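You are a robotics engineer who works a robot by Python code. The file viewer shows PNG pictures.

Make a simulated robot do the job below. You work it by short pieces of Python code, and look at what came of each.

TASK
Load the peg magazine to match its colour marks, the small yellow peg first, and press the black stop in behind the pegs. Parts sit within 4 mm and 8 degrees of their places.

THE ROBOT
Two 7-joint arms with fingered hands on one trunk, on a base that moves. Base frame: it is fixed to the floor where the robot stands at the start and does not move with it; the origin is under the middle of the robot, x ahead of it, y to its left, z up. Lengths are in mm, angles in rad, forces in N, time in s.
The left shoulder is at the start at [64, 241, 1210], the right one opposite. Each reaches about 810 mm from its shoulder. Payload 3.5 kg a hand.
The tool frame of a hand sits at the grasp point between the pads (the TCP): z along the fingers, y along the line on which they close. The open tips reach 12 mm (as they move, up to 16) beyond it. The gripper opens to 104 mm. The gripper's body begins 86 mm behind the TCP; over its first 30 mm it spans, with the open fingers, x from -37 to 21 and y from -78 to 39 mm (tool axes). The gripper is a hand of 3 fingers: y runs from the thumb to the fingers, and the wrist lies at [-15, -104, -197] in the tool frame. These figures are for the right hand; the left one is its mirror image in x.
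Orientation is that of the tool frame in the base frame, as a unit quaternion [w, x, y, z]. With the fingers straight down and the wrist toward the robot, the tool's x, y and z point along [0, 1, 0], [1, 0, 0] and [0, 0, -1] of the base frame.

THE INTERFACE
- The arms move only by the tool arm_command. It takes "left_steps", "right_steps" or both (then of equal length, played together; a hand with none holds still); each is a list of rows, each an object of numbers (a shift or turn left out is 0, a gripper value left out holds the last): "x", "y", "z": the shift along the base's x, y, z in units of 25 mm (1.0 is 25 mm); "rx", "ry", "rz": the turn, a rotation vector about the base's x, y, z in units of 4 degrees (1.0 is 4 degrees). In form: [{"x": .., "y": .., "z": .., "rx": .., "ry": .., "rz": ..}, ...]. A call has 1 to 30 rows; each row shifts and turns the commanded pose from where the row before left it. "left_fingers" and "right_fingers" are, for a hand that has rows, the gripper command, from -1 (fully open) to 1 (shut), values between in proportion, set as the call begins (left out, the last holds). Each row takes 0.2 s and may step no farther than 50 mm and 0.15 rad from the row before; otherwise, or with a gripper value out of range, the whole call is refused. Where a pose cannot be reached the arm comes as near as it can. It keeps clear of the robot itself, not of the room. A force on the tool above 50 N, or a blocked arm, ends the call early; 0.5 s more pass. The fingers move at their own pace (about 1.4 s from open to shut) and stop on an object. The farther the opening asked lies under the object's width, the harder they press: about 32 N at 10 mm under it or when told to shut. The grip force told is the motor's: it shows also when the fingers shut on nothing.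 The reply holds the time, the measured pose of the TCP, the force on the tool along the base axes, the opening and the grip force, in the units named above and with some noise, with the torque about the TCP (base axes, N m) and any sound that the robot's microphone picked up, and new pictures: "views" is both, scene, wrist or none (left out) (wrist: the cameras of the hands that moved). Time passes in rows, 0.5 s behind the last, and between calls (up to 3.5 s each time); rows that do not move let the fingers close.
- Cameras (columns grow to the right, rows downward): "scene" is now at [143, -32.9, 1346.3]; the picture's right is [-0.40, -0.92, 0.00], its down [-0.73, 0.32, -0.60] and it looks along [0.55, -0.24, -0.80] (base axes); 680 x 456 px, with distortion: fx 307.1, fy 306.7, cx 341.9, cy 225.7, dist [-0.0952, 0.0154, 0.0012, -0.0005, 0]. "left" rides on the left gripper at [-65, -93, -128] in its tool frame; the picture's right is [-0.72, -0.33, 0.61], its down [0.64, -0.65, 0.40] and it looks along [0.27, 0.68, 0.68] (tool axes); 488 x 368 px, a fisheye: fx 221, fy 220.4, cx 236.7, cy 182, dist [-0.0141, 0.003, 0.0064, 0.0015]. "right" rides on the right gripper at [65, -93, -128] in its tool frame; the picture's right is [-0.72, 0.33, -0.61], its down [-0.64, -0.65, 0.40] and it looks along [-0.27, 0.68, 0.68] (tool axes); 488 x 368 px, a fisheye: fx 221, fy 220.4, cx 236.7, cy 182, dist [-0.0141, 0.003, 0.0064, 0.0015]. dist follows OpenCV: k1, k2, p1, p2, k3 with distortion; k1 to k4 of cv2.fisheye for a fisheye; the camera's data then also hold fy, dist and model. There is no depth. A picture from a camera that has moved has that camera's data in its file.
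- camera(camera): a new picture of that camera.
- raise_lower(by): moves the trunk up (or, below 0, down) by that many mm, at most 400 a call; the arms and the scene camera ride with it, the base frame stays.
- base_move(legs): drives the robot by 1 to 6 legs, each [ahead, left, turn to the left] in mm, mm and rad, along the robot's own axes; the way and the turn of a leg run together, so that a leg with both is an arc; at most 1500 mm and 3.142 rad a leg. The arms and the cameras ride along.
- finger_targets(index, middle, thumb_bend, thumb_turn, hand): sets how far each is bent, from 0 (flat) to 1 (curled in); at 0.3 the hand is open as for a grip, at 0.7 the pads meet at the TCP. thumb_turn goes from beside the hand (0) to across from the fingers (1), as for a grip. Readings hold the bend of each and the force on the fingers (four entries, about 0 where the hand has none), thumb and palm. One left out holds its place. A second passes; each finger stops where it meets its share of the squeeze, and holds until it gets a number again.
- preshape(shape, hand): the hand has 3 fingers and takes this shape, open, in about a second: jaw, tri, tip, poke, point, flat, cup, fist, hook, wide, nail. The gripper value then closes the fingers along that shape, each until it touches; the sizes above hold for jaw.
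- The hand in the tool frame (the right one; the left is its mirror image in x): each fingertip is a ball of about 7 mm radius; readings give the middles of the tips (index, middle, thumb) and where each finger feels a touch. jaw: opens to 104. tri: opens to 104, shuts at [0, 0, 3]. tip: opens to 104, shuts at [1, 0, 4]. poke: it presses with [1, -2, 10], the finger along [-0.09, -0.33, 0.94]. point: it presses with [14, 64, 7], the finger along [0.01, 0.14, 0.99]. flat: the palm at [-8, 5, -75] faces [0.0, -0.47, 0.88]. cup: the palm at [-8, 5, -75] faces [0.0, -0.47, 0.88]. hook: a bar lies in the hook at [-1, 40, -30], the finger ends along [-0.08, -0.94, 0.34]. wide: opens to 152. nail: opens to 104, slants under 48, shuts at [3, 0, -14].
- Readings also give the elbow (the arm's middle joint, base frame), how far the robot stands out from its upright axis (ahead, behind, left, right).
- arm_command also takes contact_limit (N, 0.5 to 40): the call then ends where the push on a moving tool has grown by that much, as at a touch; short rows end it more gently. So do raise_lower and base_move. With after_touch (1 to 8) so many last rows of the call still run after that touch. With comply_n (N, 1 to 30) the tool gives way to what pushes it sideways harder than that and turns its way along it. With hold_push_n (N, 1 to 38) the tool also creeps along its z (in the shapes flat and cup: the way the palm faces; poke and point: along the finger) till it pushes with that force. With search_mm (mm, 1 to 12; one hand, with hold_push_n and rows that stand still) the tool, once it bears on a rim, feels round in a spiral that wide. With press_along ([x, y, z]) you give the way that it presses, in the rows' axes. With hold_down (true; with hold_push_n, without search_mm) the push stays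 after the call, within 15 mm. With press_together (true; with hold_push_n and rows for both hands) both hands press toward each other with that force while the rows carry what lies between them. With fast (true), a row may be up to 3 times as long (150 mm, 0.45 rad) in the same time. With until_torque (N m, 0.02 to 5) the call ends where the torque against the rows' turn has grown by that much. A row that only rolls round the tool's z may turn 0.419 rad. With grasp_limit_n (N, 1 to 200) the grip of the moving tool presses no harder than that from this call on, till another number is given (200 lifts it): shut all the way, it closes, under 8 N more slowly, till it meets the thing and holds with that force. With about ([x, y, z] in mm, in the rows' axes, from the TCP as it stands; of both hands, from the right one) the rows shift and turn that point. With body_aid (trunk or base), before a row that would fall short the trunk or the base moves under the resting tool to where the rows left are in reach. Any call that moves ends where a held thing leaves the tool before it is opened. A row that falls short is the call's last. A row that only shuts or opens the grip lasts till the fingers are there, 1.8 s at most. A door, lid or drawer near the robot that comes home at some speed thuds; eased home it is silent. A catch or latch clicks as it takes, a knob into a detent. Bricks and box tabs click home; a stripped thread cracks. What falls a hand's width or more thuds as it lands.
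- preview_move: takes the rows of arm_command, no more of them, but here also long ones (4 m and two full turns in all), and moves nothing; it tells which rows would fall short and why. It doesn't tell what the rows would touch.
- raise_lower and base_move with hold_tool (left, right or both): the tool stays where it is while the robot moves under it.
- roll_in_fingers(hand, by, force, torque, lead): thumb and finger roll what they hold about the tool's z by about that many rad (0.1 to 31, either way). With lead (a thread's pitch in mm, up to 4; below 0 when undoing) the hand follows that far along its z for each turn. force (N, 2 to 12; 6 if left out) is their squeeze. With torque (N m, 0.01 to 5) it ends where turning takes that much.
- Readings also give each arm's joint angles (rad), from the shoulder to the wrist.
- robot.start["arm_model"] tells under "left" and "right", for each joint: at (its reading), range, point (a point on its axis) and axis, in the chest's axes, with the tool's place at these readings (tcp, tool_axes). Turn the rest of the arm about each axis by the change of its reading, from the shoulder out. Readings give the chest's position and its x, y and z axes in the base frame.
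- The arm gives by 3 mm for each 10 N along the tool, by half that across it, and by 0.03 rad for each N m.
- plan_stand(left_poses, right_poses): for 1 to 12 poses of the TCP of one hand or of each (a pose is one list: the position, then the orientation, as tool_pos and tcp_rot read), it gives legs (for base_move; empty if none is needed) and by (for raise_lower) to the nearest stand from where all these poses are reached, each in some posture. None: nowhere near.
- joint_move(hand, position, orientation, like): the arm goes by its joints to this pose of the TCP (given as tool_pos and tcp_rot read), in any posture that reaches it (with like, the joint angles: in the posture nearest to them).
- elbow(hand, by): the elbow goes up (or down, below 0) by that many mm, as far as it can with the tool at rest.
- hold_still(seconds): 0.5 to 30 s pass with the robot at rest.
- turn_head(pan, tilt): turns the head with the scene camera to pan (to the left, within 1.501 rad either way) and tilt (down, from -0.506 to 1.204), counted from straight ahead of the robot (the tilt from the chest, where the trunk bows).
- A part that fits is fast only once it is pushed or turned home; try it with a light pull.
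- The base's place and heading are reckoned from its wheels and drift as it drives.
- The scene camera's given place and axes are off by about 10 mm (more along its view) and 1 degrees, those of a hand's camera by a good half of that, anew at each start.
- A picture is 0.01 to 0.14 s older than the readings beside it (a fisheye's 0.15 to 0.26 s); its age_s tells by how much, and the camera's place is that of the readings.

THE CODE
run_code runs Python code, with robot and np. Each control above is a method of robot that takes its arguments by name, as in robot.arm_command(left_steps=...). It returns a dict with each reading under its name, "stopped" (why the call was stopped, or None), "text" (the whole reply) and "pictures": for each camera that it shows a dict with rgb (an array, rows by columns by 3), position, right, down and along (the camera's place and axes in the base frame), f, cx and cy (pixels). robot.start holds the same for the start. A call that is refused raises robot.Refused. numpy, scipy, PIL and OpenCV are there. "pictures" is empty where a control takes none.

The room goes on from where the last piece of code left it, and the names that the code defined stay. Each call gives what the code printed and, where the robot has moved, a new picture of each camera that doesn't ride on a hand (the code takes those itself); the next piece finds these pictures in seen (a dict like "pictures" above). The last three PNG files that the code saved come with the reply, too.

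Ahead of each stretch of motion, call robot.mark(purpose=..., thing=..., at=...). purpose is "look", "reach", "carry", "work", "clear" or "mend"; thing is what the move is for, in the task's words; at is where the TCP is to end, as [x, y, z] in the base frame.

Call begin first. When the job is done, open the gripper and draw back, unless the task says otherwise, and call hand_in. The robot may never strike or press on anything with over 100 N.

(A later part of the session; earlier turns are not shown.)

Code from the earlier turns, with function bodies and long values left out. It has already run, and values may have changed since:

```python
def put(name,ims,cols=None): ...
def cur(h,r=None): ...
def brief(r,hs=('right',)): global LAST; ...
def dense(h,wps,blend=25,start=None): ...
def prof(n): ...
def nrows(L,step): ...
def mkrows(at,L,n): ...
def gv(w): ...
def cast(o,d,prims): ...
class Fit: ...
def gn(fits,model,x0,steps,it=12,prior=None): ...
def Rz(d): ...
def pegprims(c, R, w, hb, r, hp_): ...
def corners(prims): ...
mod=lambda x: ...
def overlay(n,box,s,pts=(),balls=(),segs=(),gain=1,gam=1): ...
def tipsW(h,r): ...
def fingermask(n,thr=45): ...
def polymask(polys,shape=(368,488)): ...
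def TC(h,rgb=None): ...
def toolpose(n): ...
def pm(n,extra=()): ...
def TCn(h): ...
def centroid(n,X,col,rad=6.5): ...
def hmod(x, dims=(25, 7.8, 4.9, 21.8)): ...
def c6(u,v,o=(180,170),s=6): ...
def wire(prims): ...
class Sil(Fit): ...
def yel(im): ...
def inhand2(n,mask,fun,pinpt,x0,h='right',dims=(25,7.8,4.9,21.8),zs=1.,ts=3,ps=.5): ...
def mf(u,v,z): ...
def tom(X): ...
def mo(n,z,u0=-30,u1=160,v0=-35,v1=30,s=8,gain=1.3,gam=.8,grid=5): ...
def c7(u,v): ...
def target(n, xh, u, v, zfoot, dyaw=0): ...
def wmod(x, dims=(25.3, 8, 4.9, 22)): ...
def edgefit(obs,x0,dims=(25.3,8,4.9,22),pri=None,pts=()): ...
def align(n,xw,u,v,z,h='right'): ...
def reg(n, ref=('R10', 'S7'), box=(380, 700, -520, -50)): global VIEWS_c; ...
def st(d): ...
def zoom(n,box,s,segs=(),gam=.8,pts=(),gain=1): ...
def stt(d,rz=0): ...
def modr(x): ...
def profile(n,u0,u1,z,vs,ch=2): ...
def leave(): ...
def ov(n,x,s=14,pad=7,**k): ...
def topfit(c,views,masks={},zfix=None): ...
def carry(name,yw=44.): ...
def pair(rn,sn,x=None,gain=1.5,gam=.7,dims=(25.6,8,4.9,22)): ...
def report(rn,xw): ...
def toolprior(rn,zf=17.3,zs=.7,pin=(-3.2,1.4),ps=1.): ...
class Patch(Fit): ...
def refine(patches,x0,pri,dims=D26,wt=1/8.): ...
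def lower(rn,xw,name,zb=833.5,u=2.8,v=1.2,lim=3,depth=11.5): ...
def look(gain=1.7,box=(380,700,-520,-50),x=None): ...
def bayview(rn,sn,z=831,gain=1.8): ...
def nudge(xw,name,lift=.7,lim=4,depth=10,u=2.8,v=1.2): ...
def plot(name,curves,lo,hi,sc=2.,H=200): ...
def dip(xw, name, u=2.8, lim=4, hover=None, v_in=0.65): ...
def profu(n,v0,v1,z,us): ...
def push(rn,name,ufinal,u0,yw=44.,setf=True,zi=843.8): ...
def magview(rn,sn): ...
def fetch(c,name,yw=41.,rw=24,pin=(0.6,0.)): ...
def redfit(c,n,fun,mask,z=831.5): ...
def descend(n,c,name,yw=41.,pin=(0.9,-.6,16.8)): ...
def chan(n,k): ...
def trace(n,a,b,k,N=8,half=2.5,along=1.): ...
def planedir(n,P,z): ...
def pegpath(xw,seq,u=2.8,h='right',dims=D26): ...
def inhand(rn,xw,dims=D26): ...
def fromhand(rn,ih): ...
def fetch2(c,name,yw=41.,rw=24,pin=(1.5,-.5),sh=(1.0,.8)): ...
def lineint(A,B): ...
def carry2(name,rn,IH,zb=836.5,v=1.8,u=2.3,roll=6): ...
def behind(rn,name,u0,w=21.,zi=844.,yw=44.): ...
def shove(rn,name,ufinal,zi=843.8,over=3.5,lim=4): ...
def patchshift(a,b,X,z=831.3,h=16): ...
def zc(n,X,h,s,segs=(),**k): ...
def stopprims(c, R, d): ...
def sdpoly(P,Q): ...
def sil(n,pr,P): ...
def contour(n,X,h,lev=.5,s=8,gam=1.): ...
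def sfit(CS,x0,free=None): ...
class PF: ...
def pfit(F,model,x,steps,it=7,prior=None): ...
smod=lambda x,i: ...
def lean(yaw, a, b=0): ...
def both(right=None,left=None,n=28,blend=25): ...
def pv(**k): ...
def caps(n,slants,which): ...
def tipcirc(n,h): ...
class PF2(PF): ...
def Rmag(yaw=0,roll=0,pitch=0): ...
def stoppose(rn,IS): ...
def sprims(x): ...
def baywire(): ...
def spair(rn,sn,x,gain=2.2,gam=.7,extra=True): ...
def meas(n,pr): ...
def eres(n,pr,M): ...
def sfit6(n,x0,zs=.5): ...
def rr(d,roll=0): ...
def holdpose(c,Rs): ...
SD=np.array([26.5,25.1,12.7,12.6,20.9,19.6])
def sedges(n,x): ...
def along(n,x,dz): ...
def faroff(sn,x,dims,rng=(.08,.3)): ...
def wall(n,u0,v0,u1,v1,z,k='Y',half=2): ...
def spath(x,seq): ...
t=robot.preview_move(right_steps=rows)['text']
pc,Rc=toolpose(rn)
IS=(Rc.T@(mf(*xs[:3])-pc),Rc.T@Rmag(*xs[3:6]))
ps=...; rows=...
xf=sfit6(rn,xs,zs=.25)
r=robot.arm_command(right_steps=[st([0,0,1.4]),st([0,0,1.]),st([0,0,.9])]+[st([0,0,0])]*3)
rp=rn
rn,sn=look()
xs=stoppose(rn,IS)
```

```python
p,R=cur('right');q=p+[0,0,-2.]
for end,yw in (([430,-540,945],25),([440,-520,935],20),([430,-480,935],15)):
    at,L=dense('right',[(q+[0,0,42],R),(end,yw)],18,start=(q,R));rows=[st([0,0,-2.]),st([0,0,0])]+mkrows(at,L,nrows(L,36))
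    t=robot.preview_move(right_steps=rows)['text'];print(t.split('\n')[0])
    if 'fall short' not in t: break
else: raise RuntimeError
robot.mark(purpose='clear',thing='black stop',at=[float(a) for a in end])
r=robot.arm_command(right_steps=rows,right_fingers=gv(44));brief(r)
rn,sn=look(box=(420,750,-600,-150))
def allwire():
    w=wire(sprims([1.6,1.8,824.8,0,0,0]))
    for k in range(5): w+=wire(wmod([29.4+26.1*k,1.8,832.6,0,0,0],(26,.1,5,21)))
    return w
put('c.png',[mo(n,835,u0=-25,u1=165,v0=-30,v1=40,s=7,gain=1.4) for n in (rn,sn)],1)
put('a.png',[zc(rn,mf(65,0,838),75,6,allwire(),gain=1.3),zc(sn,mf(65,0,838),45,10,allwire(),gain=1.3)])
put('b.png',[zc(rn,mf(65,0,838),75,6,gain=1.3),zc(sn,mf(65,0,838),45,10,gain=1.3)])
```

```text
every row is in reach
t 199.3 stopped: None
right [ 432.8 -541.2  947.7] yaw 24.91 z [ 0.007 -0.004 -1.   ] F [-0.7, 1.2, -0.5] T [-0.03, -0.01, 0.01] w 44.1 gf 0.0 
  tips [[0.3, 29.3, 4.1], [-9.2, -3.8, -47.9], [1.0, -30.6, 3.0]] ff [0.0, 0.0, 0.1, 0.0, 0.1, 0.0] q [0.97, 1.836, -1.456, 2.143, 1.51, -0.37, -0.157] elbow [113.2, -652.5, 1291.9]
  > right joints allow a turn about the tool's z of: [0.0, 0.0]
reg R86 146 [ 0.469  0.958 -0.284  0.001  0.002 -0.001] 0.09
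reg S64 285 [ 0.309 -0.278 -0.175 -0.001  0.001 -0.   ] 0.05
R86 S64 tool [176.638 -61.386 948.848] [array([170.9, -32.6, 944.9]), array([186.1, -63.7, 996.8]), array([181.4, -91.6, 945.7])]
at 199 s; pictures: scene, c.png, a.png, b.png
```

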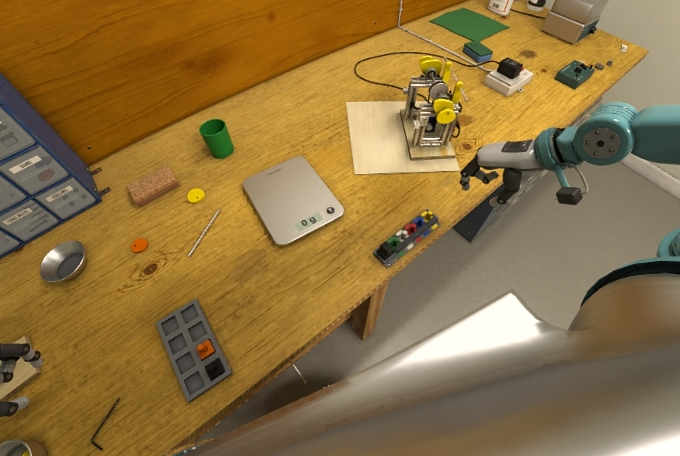

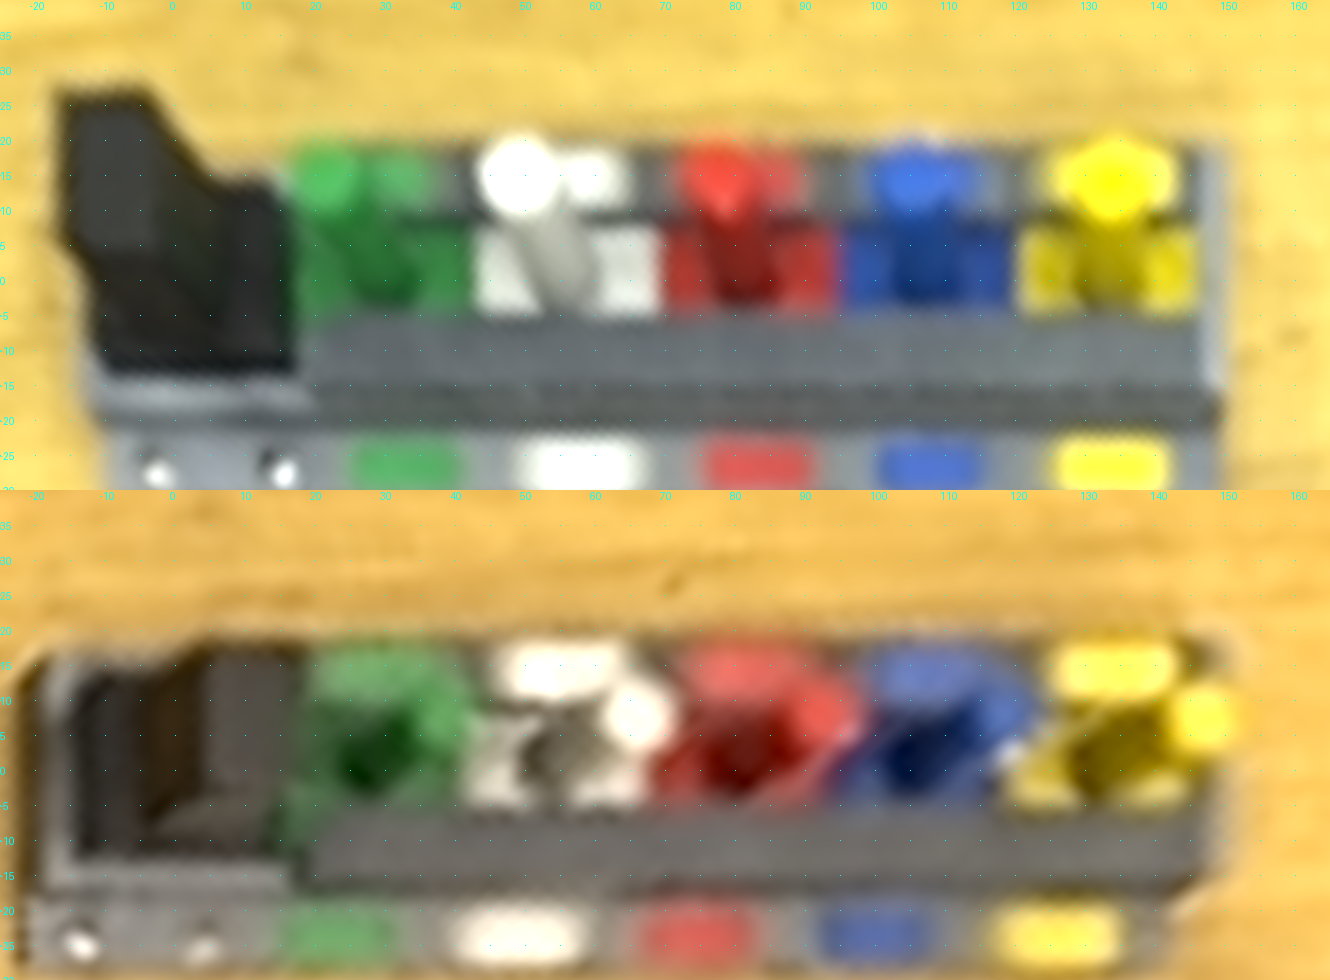

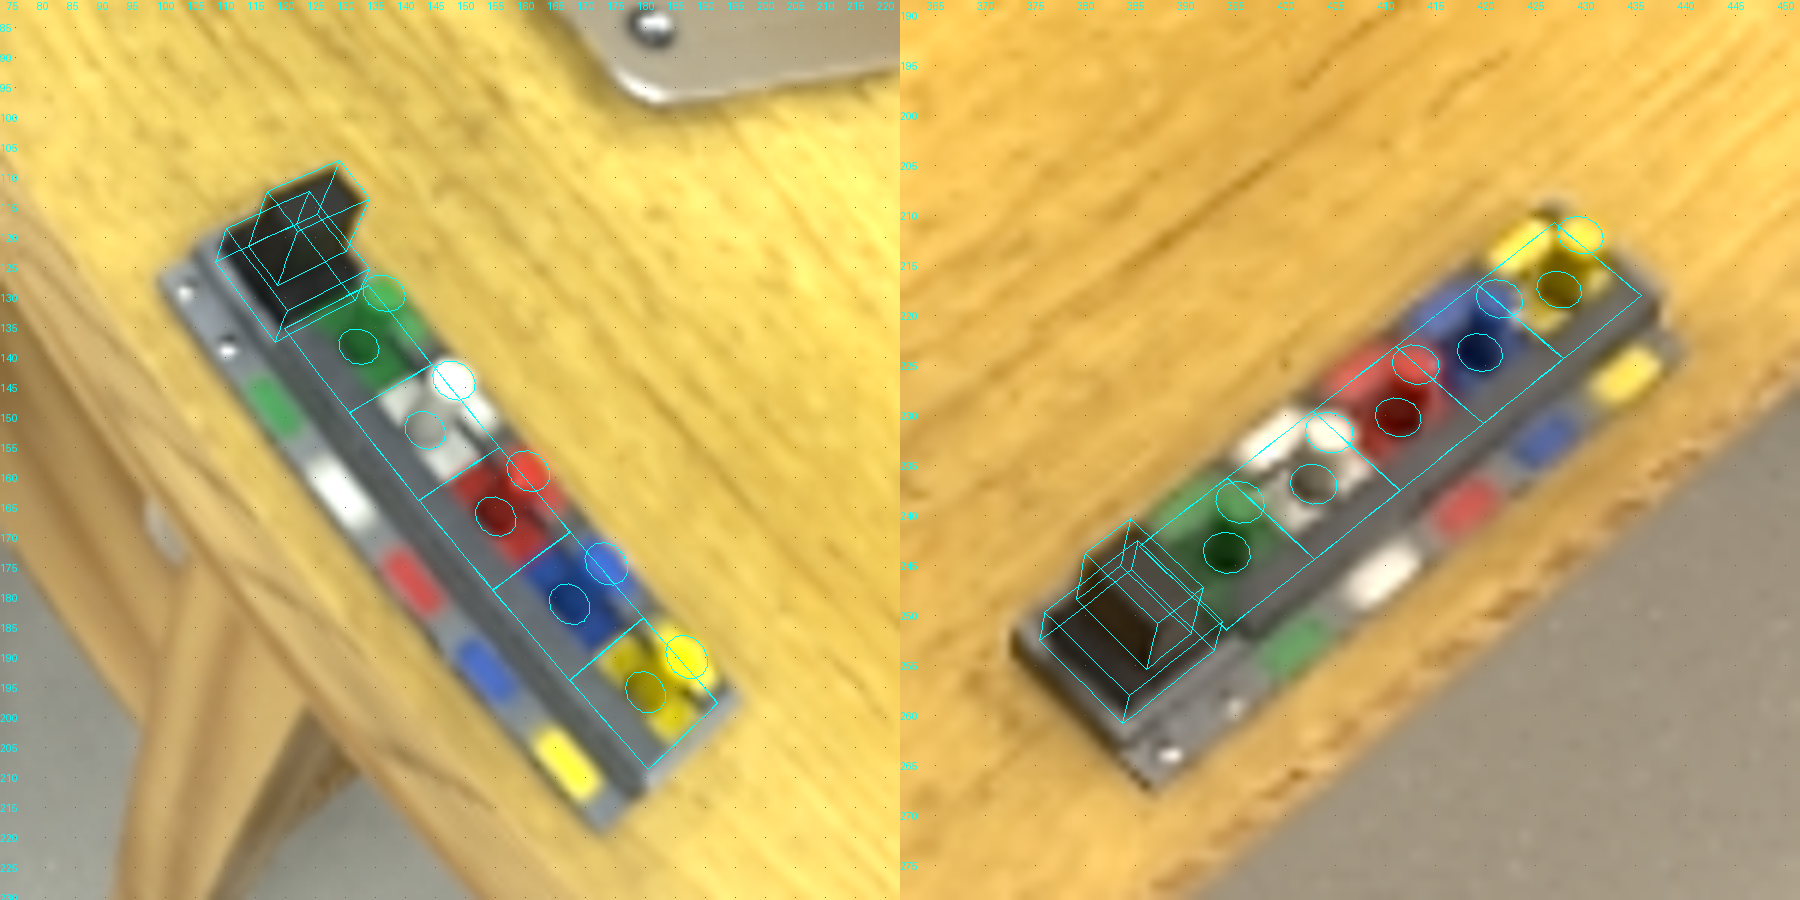

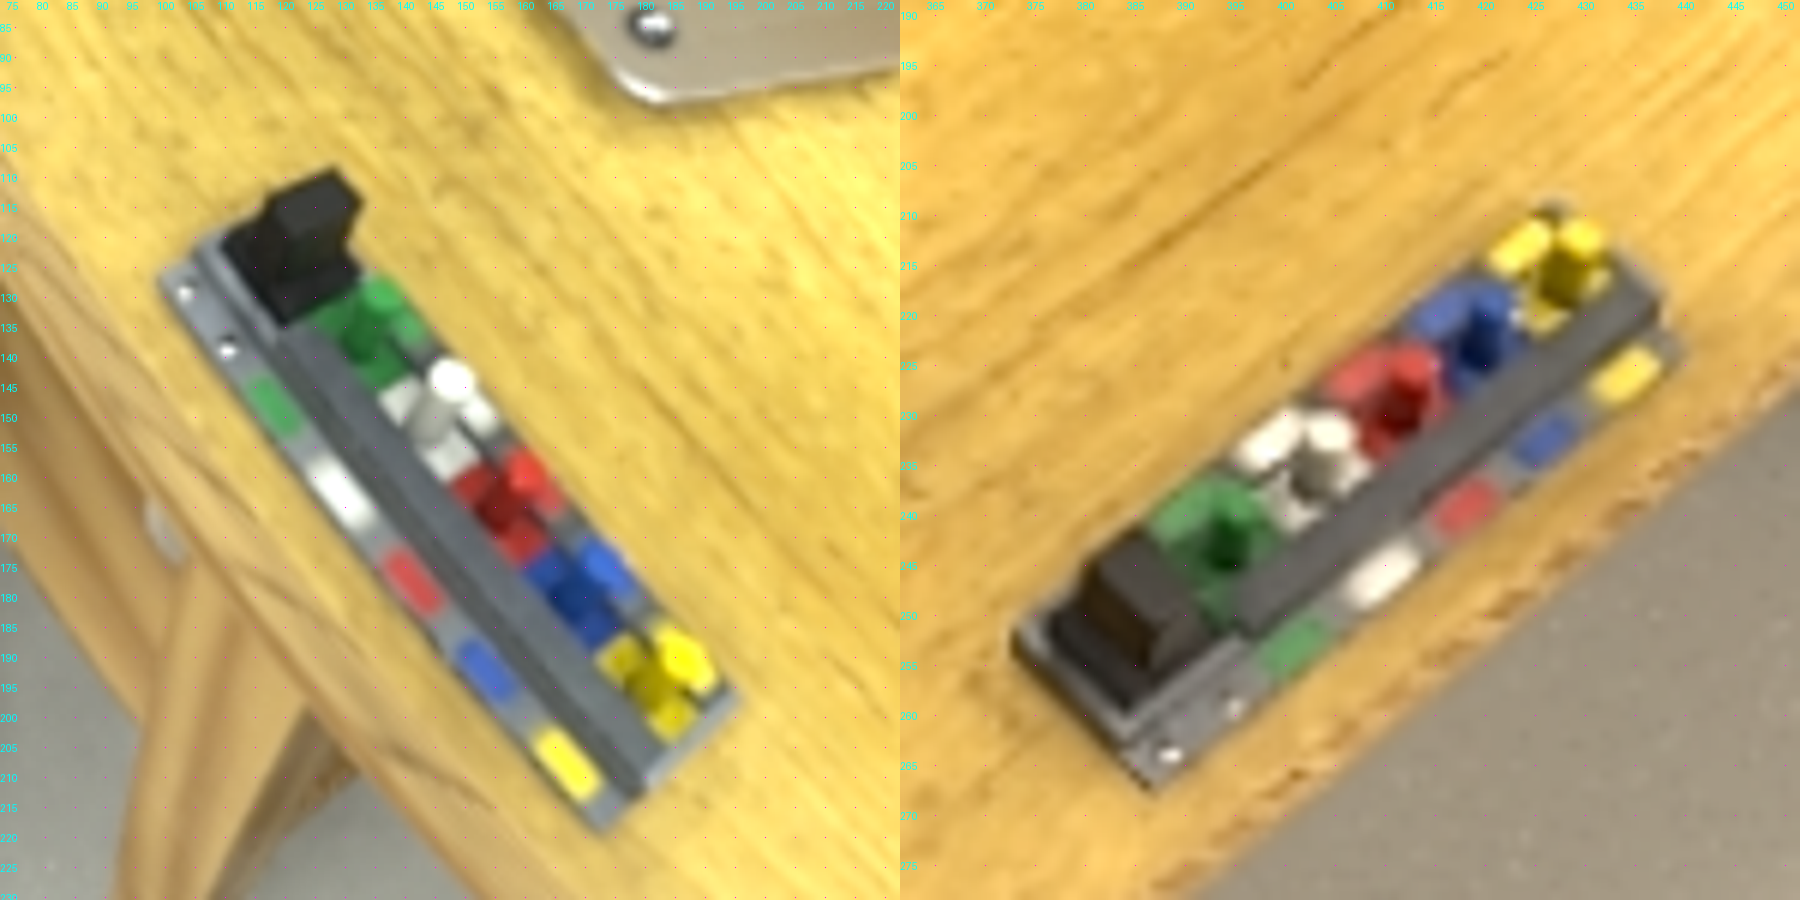

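Request:
hand_in()

```text
Handed in.
```

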